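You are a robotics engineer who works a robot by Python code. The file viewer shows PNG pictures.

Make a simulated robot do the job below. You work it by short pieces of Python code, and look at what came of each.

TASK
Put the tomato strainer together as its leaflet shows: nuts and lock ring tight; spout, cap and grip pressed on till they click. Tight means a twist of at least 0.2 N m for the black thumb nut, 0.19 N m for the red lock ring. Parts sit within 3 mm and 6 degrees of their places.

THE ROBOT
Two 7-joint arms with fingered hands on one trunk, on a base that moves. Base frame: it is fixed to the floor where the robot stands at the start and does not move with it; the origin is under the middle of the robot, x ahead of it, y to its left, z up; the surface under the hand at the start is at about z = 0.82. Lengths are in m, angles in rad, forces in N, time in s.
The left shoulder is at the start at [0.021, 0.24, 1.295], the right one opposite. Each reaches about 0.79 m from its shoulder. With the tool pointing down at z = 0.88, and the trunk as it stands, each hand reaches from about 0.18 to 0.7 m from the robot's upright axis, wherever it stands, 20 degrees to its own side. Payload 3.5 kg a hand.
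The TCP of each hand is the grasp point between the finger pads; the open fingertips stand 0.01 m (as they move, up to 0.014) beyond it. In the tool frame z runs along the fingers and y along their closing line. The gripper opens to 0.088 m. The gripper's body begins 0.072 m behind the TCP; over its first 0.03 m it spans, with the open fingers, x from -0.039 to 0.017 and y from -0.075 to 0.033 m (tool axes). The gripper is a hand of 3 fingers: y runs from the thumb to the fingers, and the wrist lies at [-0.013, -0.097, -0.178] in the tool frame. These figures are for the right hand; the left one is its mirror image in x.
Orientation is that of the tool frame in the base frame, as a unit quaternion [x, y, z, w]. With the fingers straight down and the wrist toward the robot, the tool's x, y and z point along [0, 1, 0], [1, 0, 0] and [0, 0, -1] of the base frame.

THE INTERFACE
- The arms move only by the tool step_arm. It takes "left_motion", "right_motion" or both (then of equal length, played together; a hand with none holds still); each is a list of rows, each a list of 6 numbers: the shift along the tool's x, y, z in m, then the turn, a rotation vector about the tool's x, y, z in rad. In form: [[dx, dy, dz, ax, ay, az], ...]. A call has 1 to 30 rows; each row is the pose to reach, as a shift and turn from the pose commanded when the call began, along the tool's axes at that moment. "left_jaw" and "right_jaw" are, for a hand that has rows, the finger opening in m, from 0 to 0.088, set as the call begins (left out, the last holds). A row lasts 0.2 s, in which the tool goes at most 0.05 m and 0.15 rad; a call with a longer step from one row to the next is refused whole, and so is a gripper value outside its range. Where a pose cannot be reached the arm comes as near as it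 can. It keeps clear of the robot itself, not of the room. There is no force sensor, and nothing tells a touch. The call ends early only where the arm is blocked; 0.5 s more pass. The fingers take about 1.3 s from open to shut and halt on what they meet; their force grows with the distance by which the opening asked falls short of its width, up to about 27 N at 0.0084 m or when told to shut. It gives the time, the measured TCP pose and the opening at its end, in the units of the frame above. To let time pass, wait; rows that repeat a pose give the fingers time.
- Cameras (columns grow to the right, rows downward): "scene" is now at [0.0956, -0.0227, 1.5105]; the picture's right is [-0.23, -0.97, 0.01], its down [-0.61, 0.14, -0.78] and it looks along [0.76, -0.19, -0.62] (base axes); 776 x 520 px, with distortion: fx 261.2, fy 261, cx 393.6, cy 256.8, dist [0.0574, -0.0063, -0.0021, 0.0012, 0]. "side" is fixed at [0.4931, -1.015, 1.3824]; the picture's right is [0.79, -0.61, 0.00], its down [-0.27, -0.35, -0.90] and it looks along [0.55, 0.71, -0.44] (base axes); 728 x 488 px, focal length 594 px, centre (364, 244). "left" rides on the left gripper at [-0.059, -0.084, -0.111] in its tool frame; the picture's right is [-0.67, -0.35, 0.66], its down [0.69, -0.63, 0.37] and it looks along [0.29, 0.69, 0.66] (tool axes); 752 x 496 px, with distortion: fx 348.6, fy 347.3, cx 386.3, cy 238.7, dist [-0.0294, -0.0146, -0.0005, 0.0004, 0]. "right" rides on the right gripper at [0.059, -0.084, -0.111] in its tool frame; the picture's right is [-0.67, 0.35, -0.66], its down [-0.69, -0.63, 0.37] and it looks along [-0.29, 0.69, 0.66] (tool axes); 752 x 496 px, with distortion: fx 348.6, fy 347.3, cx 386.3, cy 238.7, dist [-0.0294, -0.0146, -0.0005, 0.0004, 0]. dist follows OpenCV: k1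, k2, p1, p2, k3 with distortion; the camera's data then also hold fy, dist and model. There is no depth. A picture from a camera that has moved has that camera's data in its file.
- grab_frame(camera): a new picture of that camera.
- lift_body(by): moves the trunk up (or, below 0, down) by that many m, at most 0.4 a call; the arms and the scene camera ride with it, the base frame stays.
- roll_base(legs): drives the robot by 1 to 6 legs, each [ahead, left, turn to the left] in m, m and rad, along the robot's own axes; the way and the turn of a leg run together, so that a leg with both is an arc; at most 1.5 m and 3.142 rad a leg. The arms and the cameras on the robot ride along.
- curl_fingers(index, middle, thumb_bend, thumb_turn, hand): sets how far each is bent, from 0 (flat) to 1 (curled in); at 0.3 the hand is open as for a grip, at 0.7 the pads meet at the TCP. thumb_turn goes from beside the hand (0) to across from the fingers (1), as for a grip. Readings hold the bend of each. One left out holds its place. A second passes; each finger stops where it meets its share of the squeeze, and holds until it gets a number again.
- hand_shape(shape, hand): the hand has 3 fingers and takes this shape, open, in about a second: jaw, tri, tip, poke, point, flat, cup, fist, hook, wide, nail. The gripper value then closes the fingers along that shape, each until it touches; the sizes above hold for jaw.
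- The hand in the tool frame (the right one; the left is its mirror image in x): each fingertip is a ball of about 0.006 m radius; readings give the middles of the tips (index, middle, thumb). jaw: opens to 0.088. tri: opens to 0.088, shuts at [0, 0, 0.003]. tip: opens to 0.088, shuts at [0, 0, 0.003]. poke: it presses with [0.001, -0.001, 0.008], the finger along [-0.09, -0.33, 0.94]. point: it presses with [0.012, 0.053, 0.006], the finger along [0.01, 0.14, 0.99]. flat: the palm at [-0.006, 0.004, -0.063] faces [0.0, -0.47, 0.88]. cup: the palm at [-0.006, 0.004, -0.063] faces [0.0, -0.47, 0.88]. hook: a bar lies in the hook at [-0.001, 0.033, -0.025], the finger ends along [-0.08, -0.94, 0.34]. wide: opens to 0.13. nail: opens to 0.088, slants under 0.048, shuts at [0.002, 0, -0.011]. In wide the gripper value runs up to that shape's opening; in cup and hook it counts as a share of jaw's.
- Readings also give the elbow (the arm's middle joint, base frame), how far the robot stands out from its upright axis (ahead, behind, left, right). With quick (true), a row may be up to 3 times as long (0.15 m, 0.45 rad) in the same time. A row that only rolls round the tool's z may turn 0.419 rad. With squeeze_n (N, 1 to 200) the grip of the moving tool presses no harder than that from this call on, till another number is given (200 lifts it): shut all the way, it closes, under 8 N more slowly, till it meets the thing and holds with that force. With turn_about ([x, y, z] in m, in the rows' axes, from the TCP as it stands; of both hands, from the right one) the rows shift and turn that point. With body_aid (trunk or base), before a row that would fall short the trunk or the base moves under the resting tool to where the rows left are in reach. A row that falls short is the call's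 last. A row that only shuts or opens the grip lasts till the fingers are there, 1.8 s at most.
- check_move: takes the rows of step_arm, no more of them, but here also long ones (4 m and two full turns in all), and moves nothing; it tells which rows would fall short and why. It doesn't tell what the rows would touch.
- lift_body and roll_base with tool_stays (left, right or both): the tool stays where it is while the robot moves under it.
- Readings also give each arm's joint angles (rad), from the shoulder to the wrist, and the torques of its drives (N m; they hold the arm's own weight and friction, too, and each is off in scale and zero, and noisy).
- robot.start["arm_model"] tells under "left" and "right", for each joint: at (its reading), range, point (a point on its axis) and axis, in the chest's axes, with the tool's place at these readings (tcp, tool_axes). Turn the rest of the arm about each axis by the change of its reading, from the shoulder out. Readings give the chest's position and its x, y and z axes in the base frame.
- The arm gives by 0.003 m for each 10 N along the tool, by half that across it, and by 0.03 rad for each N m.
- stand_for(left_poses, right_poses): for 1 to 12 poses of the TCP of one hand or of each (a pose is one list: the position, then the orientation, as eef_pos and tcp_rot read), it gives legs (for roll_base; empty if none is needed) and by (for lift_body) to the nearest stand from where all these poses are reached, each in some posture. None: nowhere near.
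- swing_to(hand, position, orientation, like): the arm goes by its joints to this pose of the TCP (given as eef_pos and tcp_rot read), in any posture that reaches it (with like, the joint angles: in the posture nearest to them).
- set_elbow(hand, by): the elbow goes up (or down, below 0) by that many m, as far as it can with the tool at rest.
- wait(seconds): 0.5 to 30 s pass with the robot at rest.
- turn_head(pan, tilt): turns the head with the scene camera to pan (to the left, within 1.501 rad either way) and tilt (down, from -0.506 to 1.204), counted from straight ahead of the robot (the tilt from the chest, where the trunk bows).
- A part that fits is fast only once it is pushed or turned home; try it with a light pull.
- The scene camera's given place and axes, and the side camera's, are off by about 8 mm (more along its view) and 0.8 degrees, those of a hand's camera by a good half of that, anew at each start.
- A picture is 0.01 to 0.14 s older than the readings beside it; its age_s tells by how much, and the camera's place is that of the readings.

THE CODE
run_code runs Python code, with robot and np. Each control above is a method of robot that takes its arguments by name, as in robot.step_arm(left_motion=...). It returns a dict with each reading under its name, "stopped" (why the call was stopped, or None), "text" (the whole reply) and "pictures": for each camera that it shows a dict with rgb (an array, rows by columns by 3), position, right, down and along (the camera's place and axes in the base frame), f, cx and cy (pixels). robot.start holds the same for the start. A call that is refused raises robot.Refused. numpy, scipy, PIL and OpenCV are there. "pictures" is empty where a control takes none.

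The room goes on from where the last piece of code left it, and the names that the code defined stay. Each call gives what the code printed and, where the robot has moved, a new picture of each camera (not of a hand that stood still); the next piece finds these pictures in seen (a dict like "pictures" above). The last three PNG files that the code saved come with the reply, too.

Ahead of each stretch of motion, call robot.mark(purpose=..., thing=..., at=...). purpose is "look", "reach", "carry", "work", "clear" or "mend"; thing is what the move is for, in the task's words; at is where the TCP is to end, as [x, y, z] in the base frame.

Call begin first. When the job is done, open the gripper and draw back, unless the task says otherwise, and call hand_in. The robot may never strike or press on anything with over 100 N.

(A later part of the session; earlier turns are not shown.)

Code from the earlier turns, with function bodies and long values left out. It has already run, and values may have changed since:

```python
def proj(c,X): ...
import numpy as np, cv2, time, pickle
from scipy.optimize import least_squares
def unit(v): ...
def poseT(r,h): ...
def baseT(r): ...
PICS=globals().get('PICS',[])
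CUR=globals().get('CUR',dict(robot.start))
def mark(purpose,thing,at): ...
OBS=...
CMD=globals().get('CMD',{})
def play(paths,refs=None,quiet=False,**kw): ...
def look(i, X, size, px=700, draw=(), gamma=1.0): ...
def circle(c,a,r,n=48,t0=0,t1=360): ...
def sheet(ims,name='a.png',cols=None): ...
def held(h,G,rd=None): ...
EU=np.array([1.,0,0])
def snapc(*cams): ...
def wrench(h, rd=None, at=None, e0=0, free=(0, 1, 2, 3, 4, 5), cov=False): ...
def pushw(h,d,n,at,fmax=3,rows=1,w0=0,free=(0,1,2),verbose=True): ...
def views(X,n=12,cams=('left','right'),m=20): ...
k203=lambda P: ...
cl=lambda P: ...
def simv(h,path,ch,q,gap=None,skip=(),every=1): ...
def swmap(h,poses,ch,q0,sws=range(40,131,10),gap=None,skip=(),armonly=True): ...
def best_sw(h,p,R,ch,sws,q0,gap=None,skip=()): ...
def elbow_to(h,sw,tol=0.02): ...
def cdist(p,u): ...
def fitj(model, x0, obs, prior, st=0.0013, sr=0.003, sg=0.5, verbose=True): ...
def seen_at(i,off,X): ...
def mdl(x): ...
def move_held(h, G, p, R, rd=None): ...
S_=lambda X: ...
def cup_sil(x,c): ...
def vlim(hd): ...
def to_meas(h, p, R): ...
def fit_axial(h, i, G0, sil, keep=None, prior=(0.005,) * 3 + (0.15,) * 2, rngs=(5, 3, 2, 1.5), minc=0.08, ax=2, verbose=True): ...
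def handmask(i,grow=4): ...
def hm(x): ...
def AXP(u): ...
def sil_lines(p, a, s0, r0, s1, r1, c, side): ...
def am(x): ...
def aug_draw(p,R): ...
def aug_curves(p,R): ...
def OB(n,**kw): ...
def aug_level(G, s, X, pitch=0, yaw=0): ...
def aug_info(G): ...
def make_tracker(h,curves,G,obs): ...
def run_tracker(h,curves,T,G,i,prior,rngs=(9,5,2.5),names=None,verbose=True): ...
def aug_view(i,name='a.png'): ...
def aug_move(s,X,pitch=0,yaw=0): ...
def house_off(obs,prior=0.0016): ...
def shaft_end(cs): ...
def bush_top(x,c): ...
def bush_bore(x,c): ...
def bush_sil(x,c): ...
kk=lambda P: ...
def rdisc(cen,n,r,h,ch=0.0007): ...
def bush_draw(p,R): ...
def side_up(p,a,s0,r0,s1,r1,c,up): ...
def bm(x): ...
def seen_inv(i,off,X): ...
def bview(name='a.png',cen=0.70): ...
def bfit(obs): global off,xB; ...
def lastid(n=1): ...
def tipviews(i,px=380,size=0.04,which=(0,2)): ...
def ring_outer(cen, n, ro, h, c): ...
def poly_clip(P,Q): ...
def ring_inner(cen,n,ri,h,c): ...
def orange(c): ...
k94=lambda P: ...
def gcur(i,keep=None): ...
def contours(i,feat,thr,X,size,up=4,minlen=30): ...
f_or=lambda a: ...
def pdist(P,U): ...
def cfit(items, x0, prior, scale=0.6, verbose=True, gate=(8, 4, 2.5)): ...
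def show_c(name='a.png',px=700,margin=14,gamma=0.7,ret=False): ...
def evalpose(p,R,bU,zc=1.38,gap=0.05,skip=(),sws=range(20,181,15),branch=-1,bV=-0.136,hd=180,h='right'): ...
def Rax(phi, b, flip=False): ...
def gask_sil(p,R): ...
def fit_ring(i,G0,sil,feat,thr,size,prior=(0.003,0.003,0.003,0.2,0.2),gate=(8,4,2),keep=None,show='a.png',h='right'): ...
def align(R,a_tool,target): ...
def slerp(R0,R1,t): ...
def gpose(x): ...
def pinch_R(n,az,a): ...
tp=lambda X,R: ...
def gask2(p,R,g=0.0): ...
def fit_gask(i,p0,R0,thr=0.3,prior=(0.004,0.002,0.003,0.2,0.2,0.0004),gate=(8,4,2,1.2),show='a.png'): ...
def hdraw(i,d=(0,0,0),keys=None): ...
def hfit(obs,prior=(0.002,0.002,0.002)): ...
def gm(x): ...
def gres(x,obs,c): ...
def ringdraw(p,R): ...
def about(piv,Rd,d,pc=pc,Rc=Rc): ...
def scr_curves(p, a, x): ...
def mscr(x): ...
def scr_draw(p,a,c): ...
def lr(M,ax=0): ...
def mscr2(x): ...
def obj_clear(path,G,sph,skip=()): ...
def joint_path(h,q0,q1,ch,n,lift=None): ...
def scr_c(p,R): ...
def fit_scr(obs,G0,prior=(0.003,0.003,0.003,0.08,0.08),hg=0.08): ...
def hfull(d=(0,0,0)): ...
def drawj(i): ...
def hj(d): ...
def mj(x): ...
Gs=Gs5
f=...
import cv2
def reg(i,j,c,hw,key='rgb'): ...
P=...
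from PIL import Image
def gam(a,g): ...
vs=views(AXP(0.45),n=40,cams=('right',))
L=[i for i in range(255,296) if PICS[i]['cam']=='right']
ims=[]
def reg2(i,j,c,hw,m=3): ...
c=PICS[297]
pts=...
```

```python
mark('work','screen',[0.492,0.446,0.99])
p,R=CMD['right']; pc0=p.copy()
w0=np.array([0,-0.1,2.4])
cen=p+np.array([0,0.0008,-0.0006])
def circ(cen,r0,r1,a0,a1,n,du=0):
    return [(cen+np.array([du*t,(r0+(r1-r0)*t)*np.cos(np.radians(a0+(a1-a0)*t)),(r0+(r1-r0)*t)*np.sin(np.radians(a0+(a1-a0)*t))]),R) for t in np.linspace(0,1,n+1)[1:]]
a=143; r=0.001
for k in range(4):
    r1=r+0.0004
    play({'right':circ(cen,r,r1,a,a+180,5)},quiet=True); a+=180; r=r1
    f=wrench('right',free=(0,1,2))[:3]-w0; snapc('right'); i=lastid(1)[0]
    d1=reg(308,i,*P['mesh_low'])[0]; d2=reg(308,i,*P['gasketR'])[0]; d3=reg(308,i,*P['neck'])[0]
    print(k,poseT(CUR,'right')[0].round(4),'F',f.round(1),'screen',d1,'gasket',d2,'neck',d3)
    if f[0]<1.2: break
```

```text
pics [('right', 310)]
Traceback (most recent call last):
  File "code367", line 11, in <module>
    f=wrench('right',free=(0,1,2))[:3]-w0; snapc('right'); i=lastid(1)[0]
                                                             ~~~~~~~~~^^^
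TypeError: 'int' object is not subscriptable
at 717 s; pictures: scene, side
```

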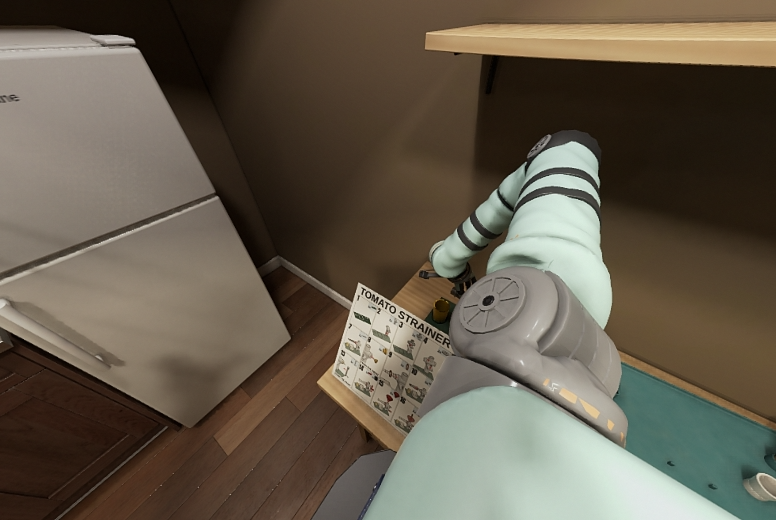

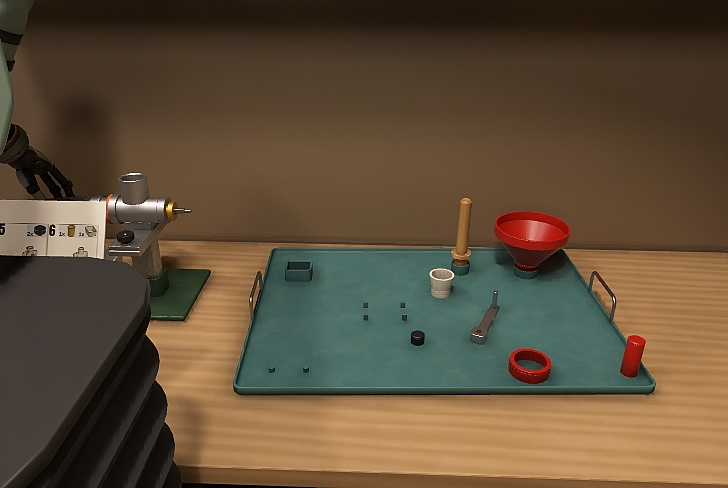

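```python
print(f.round(1),poseT(CUR,'right')[0].round(4))
snapc('side'); i=310
for k in ('tip','mesh_low','thumb','gasketR','neck'): print(k,reg(308,i,*P[k]))
print({k:(reg2(297,311,proj(PICS[297],v[0][None])[0],v[1])*1.75).round(2).tolist() for k,v in pts.items()})
sheet([look(310,AXP(0.568),0.075,600,gamma=0.6),look(311,AXP(0.562)+[0,0,0.016],0.055,600,gamma=0.7)],'a.png',cols=2)
```

```text
[-0.5  0.8 -0.8] [0.4795 0.4475 0.9891]
pics [('side', 311)]
tip (array([1.875, 0.625]), 0.988)
mesh_low (array([-1.125,  0.75 ]), 0.987)
thumb (array([0., 0.]), 0.991)
gasketR (array([0.125, 1.5  ]), 0.985)
neck (array([1.5 , 2.25]), 0.983)
{'pin': [0.37, 0.59], 'sq': [0.45, 0.1], 'bush': [0.46, -0.98], 'neck': [0.45, 0.01], 'collar': [0.02, -0.13]}
at 717 s; pictures: a.png
```

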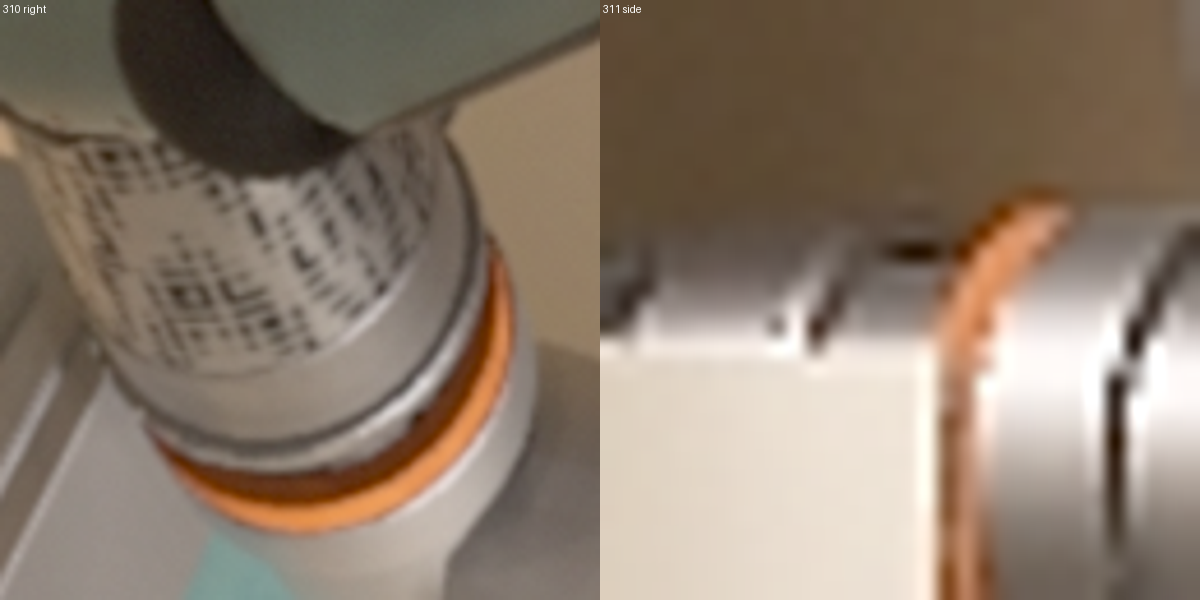

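```python
ok=pushw('right',[0.016,0,0],7,None,fmax=2.6,rows=1,w0=w0); print(ok)
snapc('right','side'); a,b=lastid(2)
sheet([look(a,AXP(0.568),0.085,600,gamma=0.6),look(b,AXP(0.568)+[0,0,0.01],0.07,600,gamma=0.7)],'a.png',cols=2)
```

```text
0 moved [-0.3 -0.4  1. ] F [0.1 0.1 0.3] gap 0.027
1 moved [ 3.5  0.5 -0.1] F [-0.1  0.5 -0.5] gap 0.027
2 moved [ 5.4 -0.4  0.4] F [-0.2  0.2 -0.6] gap 0.027
3 moved [ 9.5 -0.4 -0.8] F [-0.  -0.1  0.2] gap 0.027
4 moved [11.  -0.3  1. ] F [-0.1 -0.1  0.5] gap 0.027
5 moved [12.8 -0.3  0.9] F [ 1.3  0.5 -0.4] gap 0.027
6 moved [13.  -0.3  0.7] F [ 3.2 -0.1 -1.1] gap 0.0266
False
pics [('right', 312), ('side', 313)]
at 721 s; pictures: scene, right, side, a.png
```

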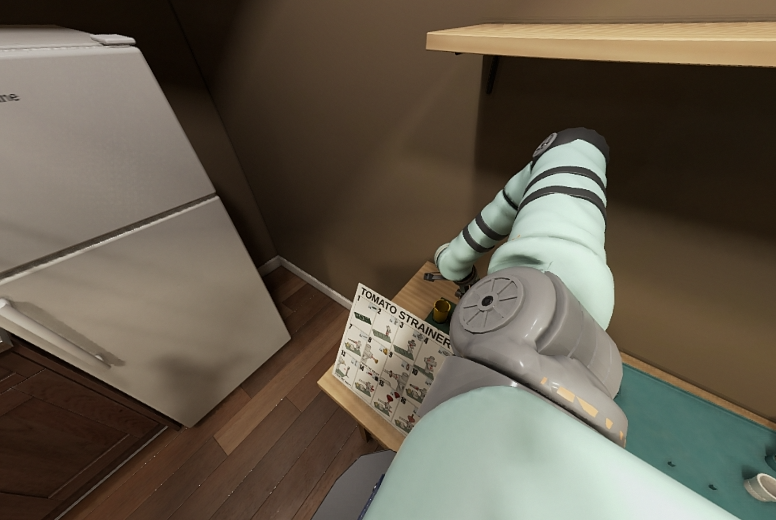

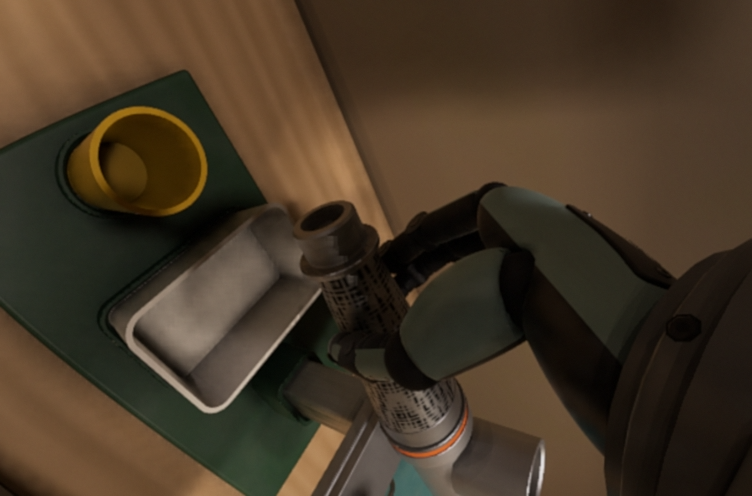

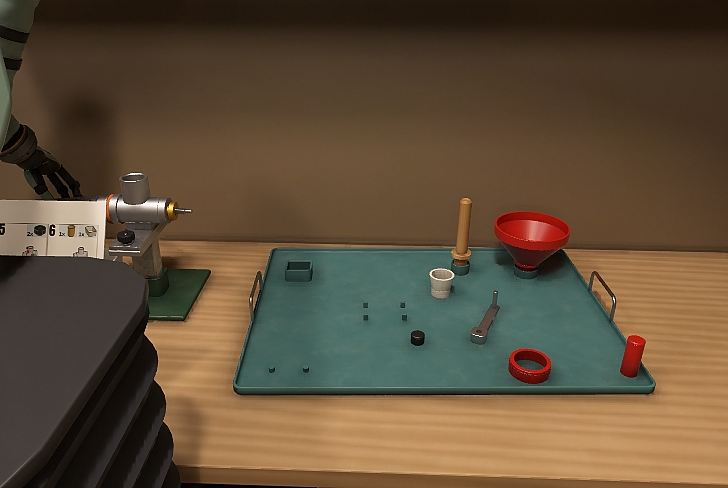

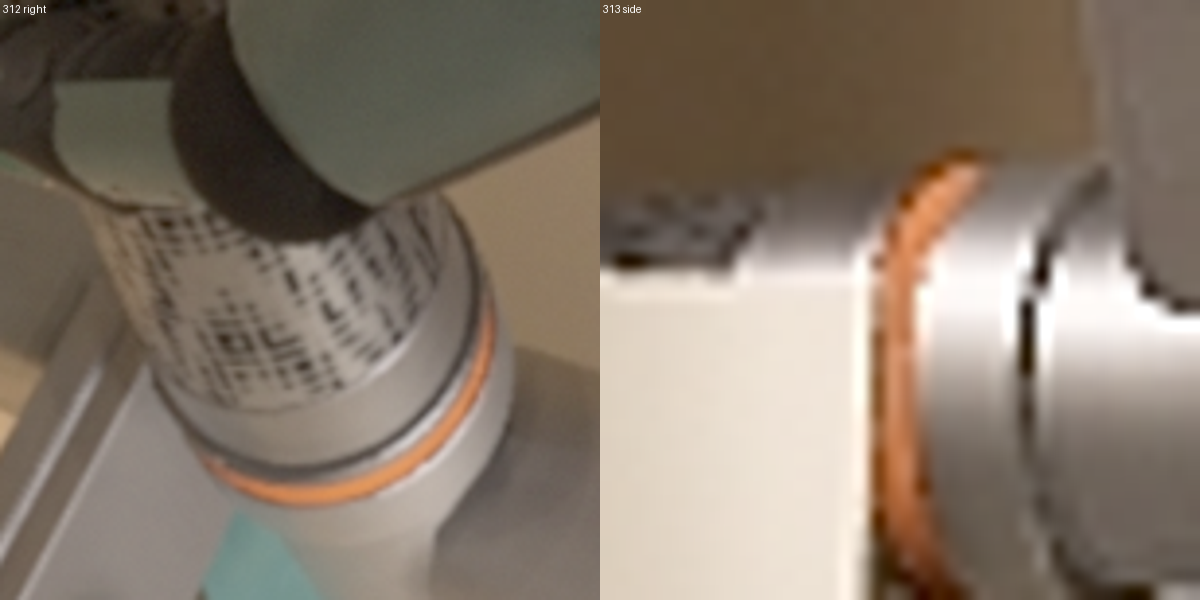

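```python
print(views(np.array([0.457,0.2,0.95]),n=8,cams=('left','right','scene')))
print(views(np.array([1.2503,0.2524,0.84]),n=12,cams=('left','right')))
import os
print(sorted(os.listdir('.'))[:80])
vs=views(np.array([1.2503,0.2524,0.84]),n=8,cams=('left','right'))
sheet([look(i,np.array([1.2503,0.2524,0.837]),0.1,450,gamma=0.7) for i in vs],'a.png',cols=4)
```

```text
[(1345, 3, 'r', 62, 35), (1125, 15, 'r', 31, 117), (1040, 188, 'r', 23, -151), (995, 10, 'r', 41, 110), (953, 16, 'r', 39, 141), (865, 9, 'l', 33, 70), (757, 7, 'r', 30, 40), (586, 46, 'r', 15, -179)]
[3, 15, 188, 10, 16, 9, 7, 46]
[(1655, 91, 'r', 28, 145), (1467, 89, 'r', 37, 145), (954, 87, 'r', 59, 145), (446, 15, 'r', 20, 23), (395, 209, 'r', 9, -19), (362, 3, 'r', 21, 8)]
[91, 89, 87, 15, 209, 3]
['.link', '.mark', '.new', '.shown', 'a.png', 'b.png', 'c.png', 'lib1.py', 'lib10.py', 'lib11.py', 'lib12.py', 'lib13.py', 'lib14.py', 'lib15.py', 'lib16.py', 'lib2.py', 'lib3.py', 'lib4.py', 'lib5.py', 'lib6.py', 'lib7.py', 'lib8.py', 'lib9.py', 'now.json', 'p000.pkl', 'p001.pkl', 'p002.pkl', 'p003.pkl', 'p004.pkl', 'p005.pkl', 'p006.pkl', 'p007.pkl', 'p008.pkl', 'p009.pkl', 'p010.pkl', 'p011.pkl', 'p012.pkl', 'p013.pkl', 'p014.pkl', 'p015.pkl', 'p016.pkl', 'p017.pkl', 'p018.pkl', 'p019.pkl', 'p020.pkl', 'p021.pkl', 'p022.pkl', 'p023.pkl', 'p024.pkl', 'p025.pkl', 'p026.pkl', 'p027.pkl', 'p028.pkl', 'p029.pkl', 'p030.pkl', 'p031.pkl', 'p032.pkl', 'p033.pkl', 'p034.pkl', 'p035.pkl', 'p036.pkl', 'p037.pkl', 'p038.pkl', 'p039.pkl', 'p040.pkl', 'p041.pkl', 'p042.pkl', 'p043.pkl', 'p044.pkl', 'p045.pkl', 'p046.pkl', 'p047.pkl', 'p048.pkl', 'p049.pkl', 'p050.pkl', 'p051.pkl', 'p052.pkl', 'p053.pkl', 'p054.pkl', 'p055.pkl']
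[(1655, 91, 'r', 28, 145), (1467, 89, 'r', 37, 145), (954, 87, 'r', 59, 145), (446, 15, 'r', 20, 23), (395, 209, 'r', 9, -19), (362, 3, 'r', 21, 8)]
at 721 s; pictures: a.png
```

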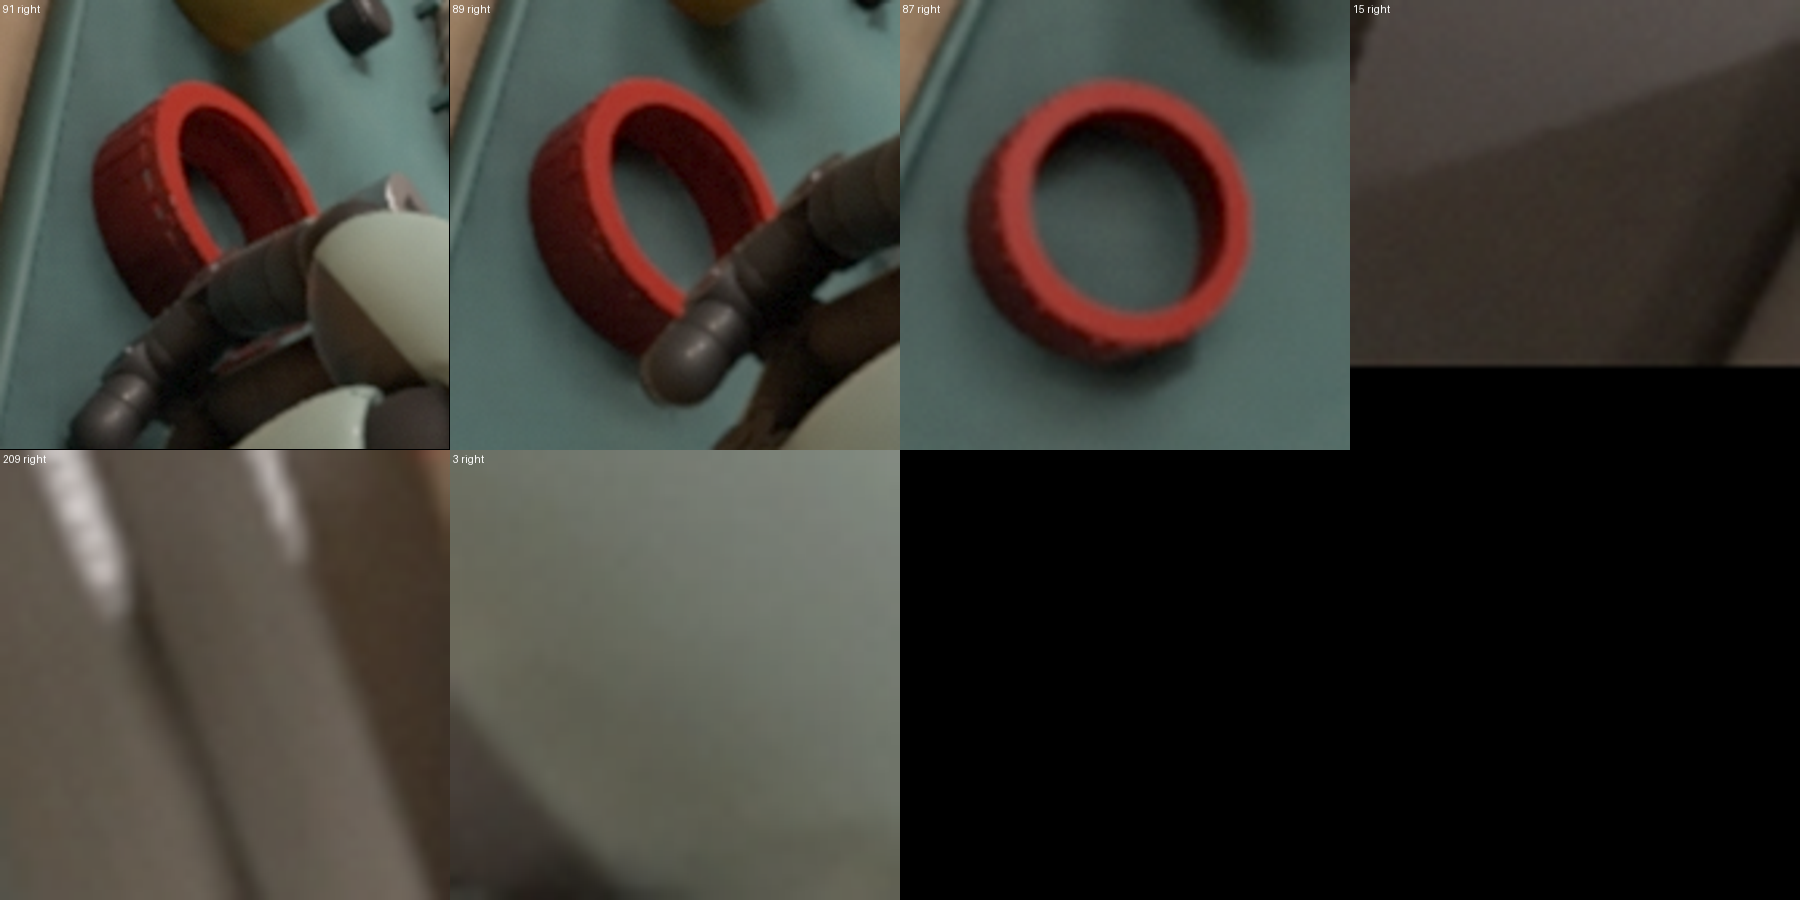

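```python
import re
txt=''.join(open('lib%d.py'%k).read()+'\n' for k in range(1,17))
def fsrc(n):
    m=list(re.finditer(r'^def %s\(.*?(?=^\S)'%n,txt+'\n#',re.S|re.M)); print(m[-1].group(0) if m else '# none '+n)
for n in ['do','resync','go','play','wrench','swing','sim_swing','posture','hand_clear','clearance','body_spheres','roll','interp_path','look','OB','inhand','held','tcp_for','drive']: fsrc(n)
```

```text
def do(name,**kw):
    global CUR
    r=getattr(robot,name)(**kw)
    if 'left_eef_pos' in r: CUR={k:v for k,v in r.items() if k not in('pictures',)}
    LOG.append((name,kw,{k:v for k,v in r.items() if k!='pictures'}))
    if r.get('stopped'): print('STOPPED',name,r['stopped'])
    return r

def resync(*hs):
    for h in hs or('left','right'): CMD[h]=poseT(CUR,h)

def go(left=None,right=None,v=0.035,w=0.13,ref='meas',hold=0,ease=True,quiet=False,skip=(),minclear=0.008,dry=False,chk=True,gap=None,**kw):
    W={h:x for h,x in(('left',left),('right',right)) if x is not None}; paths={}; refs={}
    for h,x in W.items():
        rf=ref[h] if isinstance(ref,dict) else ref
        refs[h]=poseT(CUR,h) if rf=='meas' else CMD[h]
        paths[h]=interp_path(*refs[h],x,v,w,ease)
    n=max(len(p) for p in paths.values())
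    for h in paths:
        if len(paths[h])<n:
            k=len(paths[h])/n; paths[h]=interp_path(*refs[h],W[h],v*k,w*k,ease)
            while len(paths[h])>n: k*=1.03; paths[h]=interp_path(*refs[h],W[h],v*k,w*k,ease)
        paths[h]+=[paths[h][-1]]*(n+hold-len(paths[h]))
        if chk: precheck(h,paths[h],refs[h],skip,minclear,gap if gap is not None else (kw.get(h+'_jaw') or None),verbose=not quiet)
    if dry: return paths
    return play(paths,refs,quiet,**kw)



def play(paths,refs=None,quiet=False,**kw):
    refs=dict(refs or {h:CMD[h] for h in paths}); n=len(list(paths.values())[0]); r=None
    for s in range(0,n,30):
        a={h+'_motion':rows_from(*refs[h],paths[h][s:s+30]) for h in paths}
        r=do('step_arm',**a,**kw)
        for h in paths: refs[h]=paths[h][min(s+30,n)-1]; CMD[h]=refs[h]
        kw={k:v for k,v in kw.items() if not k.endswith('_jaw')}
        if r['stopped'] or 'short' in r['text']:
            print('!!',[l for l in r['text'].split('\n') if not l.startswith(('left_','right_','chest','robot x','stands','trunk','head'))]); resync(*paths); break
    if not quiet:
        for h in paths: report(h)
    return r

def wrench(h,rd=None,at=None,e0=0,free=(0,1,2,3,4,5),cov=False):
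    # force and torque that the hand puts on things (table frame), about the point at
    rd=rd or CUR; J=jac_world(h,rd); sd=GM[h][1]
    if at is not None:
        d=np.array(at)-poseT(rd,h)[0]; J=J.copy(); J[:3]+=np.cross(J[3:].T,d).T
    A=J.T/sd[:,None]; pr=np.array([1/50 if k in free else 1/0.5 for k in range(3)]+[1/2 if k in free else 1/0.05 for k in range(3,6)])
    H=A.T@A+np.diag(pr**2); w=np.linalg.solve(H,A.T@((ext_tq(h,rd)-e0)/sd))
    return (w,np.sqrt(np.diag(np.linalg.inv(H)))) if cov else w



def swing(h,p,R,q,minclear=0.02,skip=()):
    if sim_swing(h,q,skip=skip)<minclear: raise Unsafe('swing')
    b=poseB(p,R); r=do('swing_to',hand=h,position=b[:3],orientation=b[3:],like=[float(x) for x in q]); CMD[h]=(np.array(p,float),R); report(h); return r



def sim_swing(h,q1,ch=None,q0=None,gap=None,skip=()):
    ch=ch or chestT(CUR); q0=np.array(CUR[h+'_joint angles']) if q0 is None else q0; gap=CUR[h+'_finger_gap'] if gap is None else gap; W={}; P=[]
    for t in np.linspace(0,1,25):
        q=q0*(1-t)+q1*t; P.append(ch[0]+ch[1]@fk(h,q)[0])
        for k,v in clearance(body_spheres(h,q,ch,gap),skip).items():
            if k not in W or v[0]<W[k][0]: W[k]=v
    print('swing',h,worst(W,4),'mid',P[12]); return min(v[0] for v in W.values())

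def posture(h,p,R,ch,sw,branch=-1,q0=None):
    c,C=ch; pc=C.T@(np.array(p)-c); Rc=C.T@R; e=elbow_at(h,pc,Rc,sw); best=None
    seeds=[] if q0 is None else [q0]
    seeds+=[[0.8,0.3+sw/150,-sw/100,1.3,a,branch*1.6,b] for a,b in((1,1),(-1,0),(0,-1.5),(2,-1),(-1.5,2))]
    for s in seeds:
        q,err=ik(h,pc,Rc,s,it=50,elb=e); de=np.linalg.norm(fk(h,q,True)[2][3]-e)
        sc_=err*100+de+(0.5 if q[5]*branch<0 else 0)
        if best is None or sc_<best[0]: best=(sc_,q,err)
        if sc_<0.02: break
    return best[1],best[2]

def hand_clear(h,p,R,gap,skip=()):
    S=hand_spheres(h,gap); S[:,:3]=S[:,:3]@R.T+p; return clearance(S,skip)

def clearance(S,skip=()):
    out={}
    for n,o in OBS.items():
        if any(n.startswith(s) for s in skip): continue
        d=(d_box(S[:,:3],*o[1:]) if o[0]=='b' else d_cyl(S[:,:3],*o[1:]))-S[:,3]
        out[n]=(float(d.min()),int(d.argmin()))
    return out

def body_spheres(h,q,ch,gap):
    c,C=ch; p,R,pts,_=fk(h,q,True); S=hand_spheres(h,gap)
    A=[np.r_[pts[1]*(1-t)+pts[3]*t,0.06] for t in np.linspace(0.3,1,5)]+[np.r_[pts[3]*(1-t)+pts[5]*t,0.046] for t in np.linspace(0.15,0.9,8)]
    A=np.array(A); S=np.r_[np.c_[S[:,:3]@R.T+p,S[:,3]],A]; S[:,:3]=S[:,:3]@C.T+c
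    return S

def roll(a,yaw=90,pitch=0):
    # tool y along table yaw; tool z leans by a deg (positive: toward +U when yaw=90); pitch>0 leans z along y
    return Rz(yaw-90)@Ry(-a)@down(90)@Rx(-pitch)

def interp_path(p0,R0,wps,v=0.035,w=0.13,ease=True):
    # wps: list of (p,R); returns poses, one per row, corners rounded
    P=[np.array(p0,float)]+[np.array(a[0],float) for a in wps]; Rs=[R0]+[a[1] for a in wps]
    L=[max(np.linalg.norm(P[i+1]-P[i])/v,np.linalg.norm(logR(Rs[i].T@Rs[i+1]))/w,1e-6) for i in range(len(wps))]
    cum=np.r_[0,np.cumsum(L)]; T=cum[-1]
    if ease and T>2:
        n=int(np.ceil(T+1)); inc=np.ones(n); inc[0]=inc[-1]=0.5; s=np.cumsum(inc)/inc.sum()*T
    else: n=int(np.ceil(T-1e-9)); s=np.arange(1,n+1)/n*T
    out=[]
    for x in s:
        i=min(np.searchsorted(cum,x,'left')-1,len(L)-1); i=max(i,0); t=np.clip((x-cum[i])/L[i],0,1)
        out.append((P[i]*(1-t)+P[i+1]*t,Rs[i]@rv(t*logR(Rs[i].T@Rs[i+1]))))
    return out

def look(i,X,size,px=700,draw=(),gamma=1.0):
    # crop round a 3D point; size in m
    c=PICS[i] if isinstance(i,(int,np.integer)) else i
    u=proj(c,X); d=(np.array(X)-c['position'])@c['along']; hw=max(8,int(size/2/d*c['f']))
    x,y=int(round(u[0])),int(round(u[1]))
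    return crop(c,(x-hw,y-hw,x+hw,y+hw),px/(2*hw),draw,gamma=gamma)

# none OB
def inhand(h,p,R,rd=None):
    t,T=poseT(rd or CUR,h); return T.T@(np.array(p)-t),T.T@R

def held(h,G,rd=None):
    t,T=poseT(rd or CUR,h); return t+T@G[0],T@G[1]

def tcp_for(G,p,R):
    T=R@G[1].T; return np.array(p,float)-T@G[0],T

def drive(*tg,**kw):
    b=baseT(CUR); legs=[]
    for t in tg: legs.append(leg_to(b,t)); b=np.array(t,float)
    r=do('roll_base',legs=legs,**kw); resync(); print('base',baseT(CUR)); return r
at 721 s; pictures: none, as the robot has not moved
```

```python
X=np.array([0.457,0.21,0.95]); out=[]
for i,c in (PICS.items() if isinstance(PICS,dict) else enumerate(PICS)):
    d=X-c['position']; 
    if d@c['along']<=0 or c['position'][1]>0.15: continue
    u=proj(c,X[None])[0]; H,W=c['rgb'].shape[:2]
    if 0<u[0]<W and 0<u[1]<H: out.append((round(c['f']/np.linalg.norm(d)*abs(unit(d)@unit(np.array([0,1,-0.3])))),i,c['cam']))
print(sorted(out)[::-1][:10])
for k,v in OBS.items(): print(k,[np.round(x,4).tolist() if not isinstance(x,str) else x for x in v])
```

```text
[(974, 15, 'right'), (858, 10, 'right'), (780, 9, 'left'), (726, 3, 'right'), (629, 16, 'right'), (514, 7, 'right'), (356, 18, 'scene'), (356, 11, 'scene'), (320, 6, 'left'), (297, 8, 'scene')]
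Traceback (most recent call last):
  File "code372", line 8, in <module>
    for k,v in OBS.items(): print(k,[np.round(x,4).tolist() if not isinstance(x,str) else x for x in v])
                                     ~~~~~~~~^^^^^
TypeError: unsupported operand type(s) for *: 'NoneType' and 'float'
at 721 s; pictures: none, as the robot has not moved
```

```python
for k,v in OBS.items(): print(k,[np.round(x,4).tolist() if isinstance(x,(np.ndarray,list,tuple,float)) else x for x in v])
for n in ['hand_spheres','d_cyl','d_box','precheck']: fsrc(n)
ims=[gam(PICS[i]['rgb'],0.8) for i in (15,10,9,16)]
Image.fromarray(np.vstack([np.hstack(ims[k:k+2]) for k in (0,2)])).save('a.png')
```

```text
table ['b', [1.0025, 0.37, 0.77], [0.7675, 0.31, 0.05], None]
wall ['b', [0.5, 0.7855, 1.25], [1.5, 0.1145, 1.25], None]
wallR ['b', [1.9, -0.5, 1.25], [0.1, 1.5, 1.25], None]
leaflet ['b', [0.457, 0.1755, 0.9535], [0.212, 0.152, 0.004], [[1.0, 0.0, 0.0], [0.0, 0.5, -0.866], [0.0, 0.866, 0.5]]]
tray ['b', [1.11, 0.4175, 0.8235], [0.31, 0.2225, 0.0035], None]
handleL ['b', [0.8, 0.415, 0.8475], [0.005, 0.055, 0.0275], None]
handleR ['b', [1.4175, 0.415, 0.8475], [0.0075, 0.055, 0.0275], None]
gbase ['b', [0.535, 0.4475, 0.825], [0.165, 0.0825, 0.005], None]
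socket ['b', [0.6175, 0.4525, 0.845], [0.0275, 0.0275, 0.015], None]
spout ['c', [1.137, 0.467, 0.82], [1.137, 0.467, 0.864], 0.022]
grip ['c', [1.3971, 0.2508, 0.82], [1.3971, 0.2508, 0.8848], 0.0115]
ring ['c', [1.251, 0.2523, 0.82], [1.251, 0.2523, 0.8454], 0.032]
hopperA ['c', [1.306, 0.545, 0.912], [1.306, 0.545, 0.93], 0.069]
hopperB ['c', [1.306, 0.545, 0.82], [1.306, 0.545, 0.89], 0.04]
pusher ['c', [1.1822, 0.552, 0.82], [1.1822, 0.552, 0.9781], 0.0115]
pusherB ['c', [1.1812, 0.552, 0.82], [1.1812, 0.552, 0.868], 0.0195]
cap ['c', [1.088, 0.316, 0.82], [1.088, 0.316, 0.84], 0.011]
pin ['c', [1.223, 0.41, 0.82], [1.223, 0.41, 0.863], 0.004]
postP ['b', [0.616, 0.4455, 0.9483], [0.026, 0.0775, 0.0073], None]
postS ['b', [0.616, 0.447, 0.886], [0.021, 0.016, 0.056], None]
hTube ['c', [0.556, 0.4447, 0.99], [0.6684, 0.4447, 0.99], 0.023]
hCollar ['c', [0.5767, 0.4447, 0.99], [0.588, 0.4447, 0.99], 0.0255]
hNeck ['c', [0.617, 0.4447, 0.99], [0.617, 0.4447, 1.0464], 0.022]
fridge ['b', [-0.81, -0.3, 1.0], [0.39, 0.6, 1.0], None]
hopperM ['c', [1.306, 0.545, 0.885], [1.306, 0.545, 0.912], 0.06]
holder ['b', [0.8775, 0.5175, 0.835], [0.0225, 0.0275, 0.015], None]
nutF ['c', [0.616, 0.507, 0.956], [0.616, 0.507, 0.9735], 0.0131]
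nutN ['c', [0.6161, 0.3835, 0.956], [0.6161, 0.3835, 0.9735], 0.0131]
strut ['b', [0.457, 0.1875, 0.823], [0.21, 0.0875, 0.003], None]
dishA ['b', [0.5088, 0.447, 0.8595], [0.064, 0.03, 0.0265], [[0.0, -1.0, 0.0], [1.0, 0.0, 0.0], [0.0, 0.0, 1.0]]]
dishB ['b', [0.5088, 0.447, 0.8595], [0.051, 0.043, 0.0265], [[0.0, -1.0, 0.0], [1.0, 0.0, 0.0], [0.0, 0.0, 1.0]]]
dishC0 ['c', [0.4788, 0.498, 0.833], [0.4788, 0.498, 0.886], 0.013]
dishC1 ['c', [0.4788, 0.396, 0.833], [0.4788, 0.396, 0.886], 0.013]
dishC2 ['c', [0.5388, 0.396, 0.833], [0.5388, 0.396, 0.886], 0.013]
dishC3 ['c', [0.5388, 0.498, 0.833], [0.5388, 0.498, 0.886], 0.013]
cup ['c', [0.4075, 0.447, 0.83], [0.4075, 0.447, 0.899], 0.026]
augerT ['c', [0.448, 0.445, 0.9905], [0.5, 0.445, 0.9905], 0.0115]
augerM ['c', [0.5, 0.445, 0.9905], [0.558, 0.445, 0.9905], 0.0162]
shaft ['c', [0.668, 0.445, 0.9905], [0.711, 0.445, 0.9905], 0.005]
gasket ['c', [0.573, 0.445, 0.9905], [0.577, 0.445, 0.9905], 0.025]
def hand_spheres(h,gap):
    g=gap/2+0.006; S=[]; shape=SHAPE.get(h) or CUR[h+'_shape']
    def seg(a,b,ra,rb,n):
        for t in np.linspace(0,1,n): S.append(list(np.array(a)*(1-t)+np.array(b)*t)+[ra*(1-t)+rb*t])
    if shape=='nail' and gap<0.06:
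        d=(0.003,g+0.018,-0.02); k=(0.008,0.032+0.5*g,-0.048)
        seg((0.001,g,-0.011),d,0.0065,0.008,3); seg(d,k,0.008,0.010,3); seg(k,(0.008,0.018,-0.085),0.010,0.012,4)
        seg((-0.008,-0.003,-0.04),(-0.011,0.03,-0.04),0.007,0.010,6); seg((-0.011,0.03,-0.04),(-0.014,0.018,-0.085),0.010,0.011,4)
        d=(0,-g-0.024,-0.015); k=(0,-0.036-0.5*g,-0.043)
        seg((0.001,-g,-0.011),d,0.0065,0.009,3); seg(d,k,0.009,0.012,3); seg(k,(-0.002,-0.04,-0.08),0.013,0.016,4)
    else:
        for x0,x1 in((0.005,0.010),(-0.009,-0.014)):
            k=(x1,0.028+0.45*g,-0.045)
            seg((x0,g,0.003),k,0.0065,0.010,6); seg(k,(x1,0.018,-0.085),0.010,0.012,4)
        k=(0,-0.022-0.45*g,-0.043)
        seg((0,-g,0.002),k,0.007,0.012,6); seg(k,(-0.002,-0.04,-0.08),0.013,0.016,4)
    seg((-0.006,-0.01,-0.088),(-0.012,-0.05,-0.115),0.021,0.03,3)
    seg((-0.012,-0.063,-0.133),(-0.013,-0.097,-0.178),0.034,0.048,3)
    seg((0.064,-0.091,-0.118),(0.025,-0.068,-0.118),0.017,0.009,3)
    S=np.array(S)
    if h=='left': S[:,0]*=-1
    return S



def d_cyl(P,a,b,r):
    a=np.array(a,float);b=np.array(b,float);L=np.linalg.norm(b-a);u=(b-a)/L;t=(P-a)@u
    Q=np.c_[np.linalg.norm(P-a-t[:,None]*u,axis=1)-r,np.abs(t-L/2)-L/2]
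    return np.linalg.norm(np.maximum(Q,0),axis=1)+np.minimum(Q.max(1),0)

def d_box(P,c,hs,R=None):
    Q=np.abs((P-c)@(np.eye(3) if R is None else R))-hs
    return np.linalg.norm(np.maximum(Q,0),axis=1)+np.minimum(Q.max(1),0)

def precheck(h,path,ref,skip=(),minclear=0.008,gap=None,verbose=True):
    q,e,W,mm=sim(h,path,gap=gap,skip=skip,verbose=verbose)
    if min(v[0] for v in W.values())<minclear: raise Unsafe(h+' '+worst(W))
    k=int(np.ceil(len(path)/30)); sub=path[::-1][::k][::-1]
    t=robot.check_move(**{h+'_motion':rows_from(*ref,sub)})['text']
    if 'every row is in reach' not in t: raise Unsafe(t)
at 721 s; pictures: a.png
```

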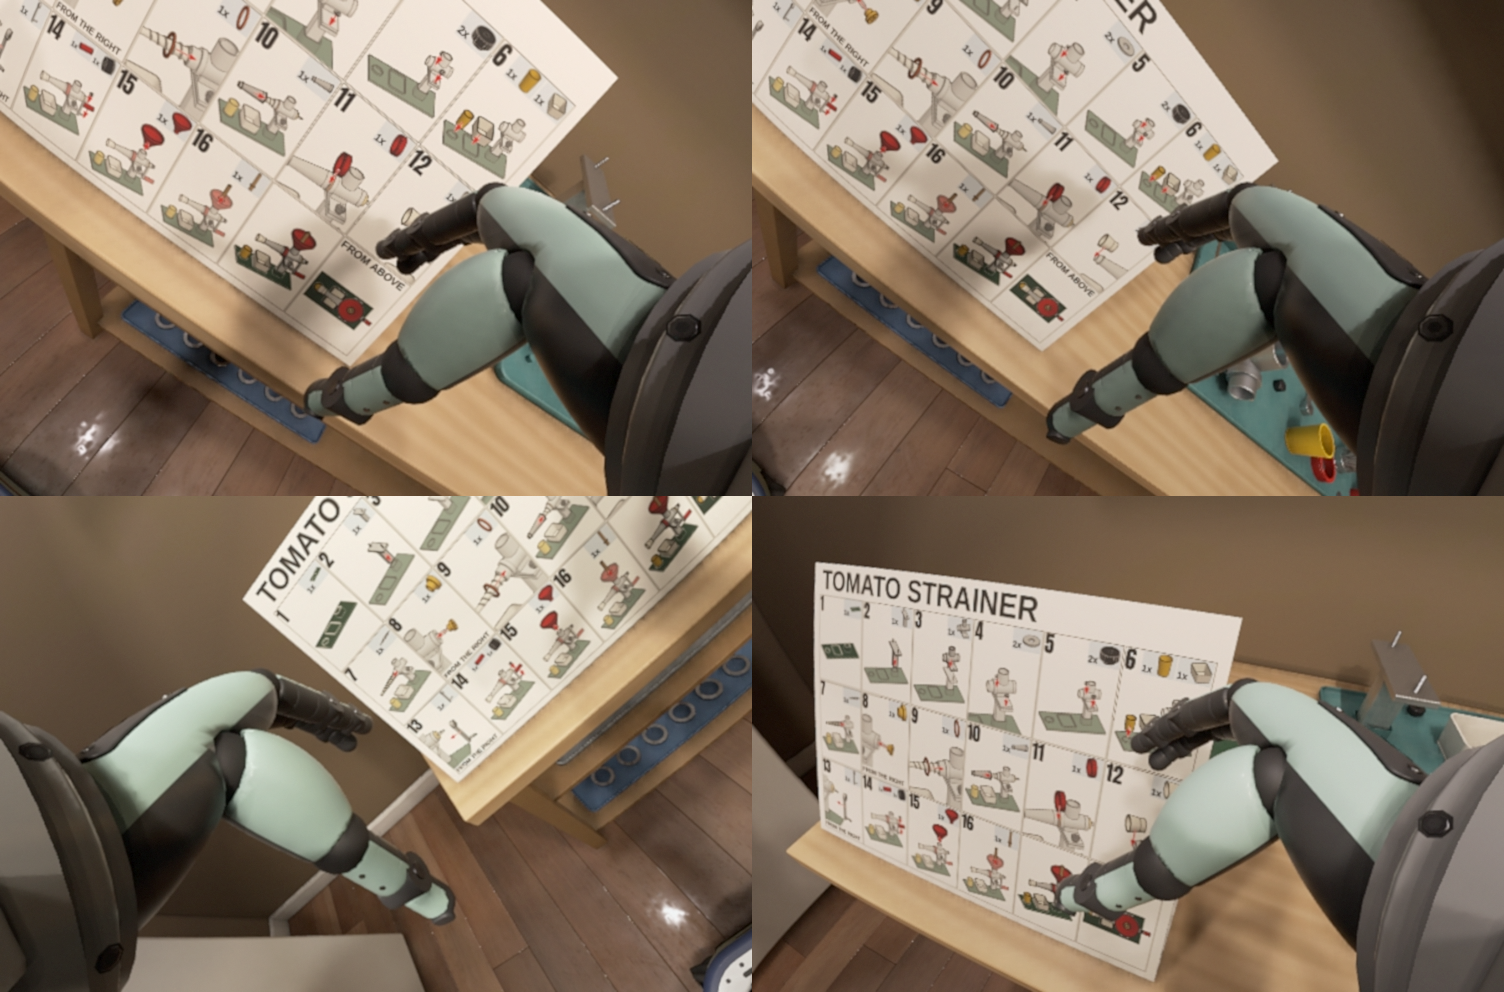

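```python
o=OBS['leaflet']; Cc=np.array(o[1]); Rl=np.array(o[3])
def rect(i,u0,u1,s0,s1,ppm=5000):
    us=np.arange(u0,u1,1/ppm); ss=np.arange(s1,s0,-1/ppm); UU,SS=np.meshgrid(us,ss)
    X=np.c_[UU.ravel(),np.zeros((UU.size,2))]+np.r_[0,Cc[1:]]+SS.ravel()[:,None]*Rl[:,1]+Rl[:,2]*0.002
    u=proj(PICS[i],X).astype(np.float32).reshape(*UU.shape,2)
    return gam(cv2.remap(PICS[i]['rgb'],u[...,0],u[...,1],cv2.INTER_CUBIC),0.9)
A=rect(15,0.24,0.68,-0.16,0.04,4200); B=rect(10,0.24,0.68,-0.16,0.04,4200)
Image.fromarray(np.vstack([A,B])).save('a.png')
Image.fromarray(rect(9,0.24,0.46,-0.16,0.04,6000)).save('b.png')
```

```text
at 721 s; pictures: a.png, b.png
```

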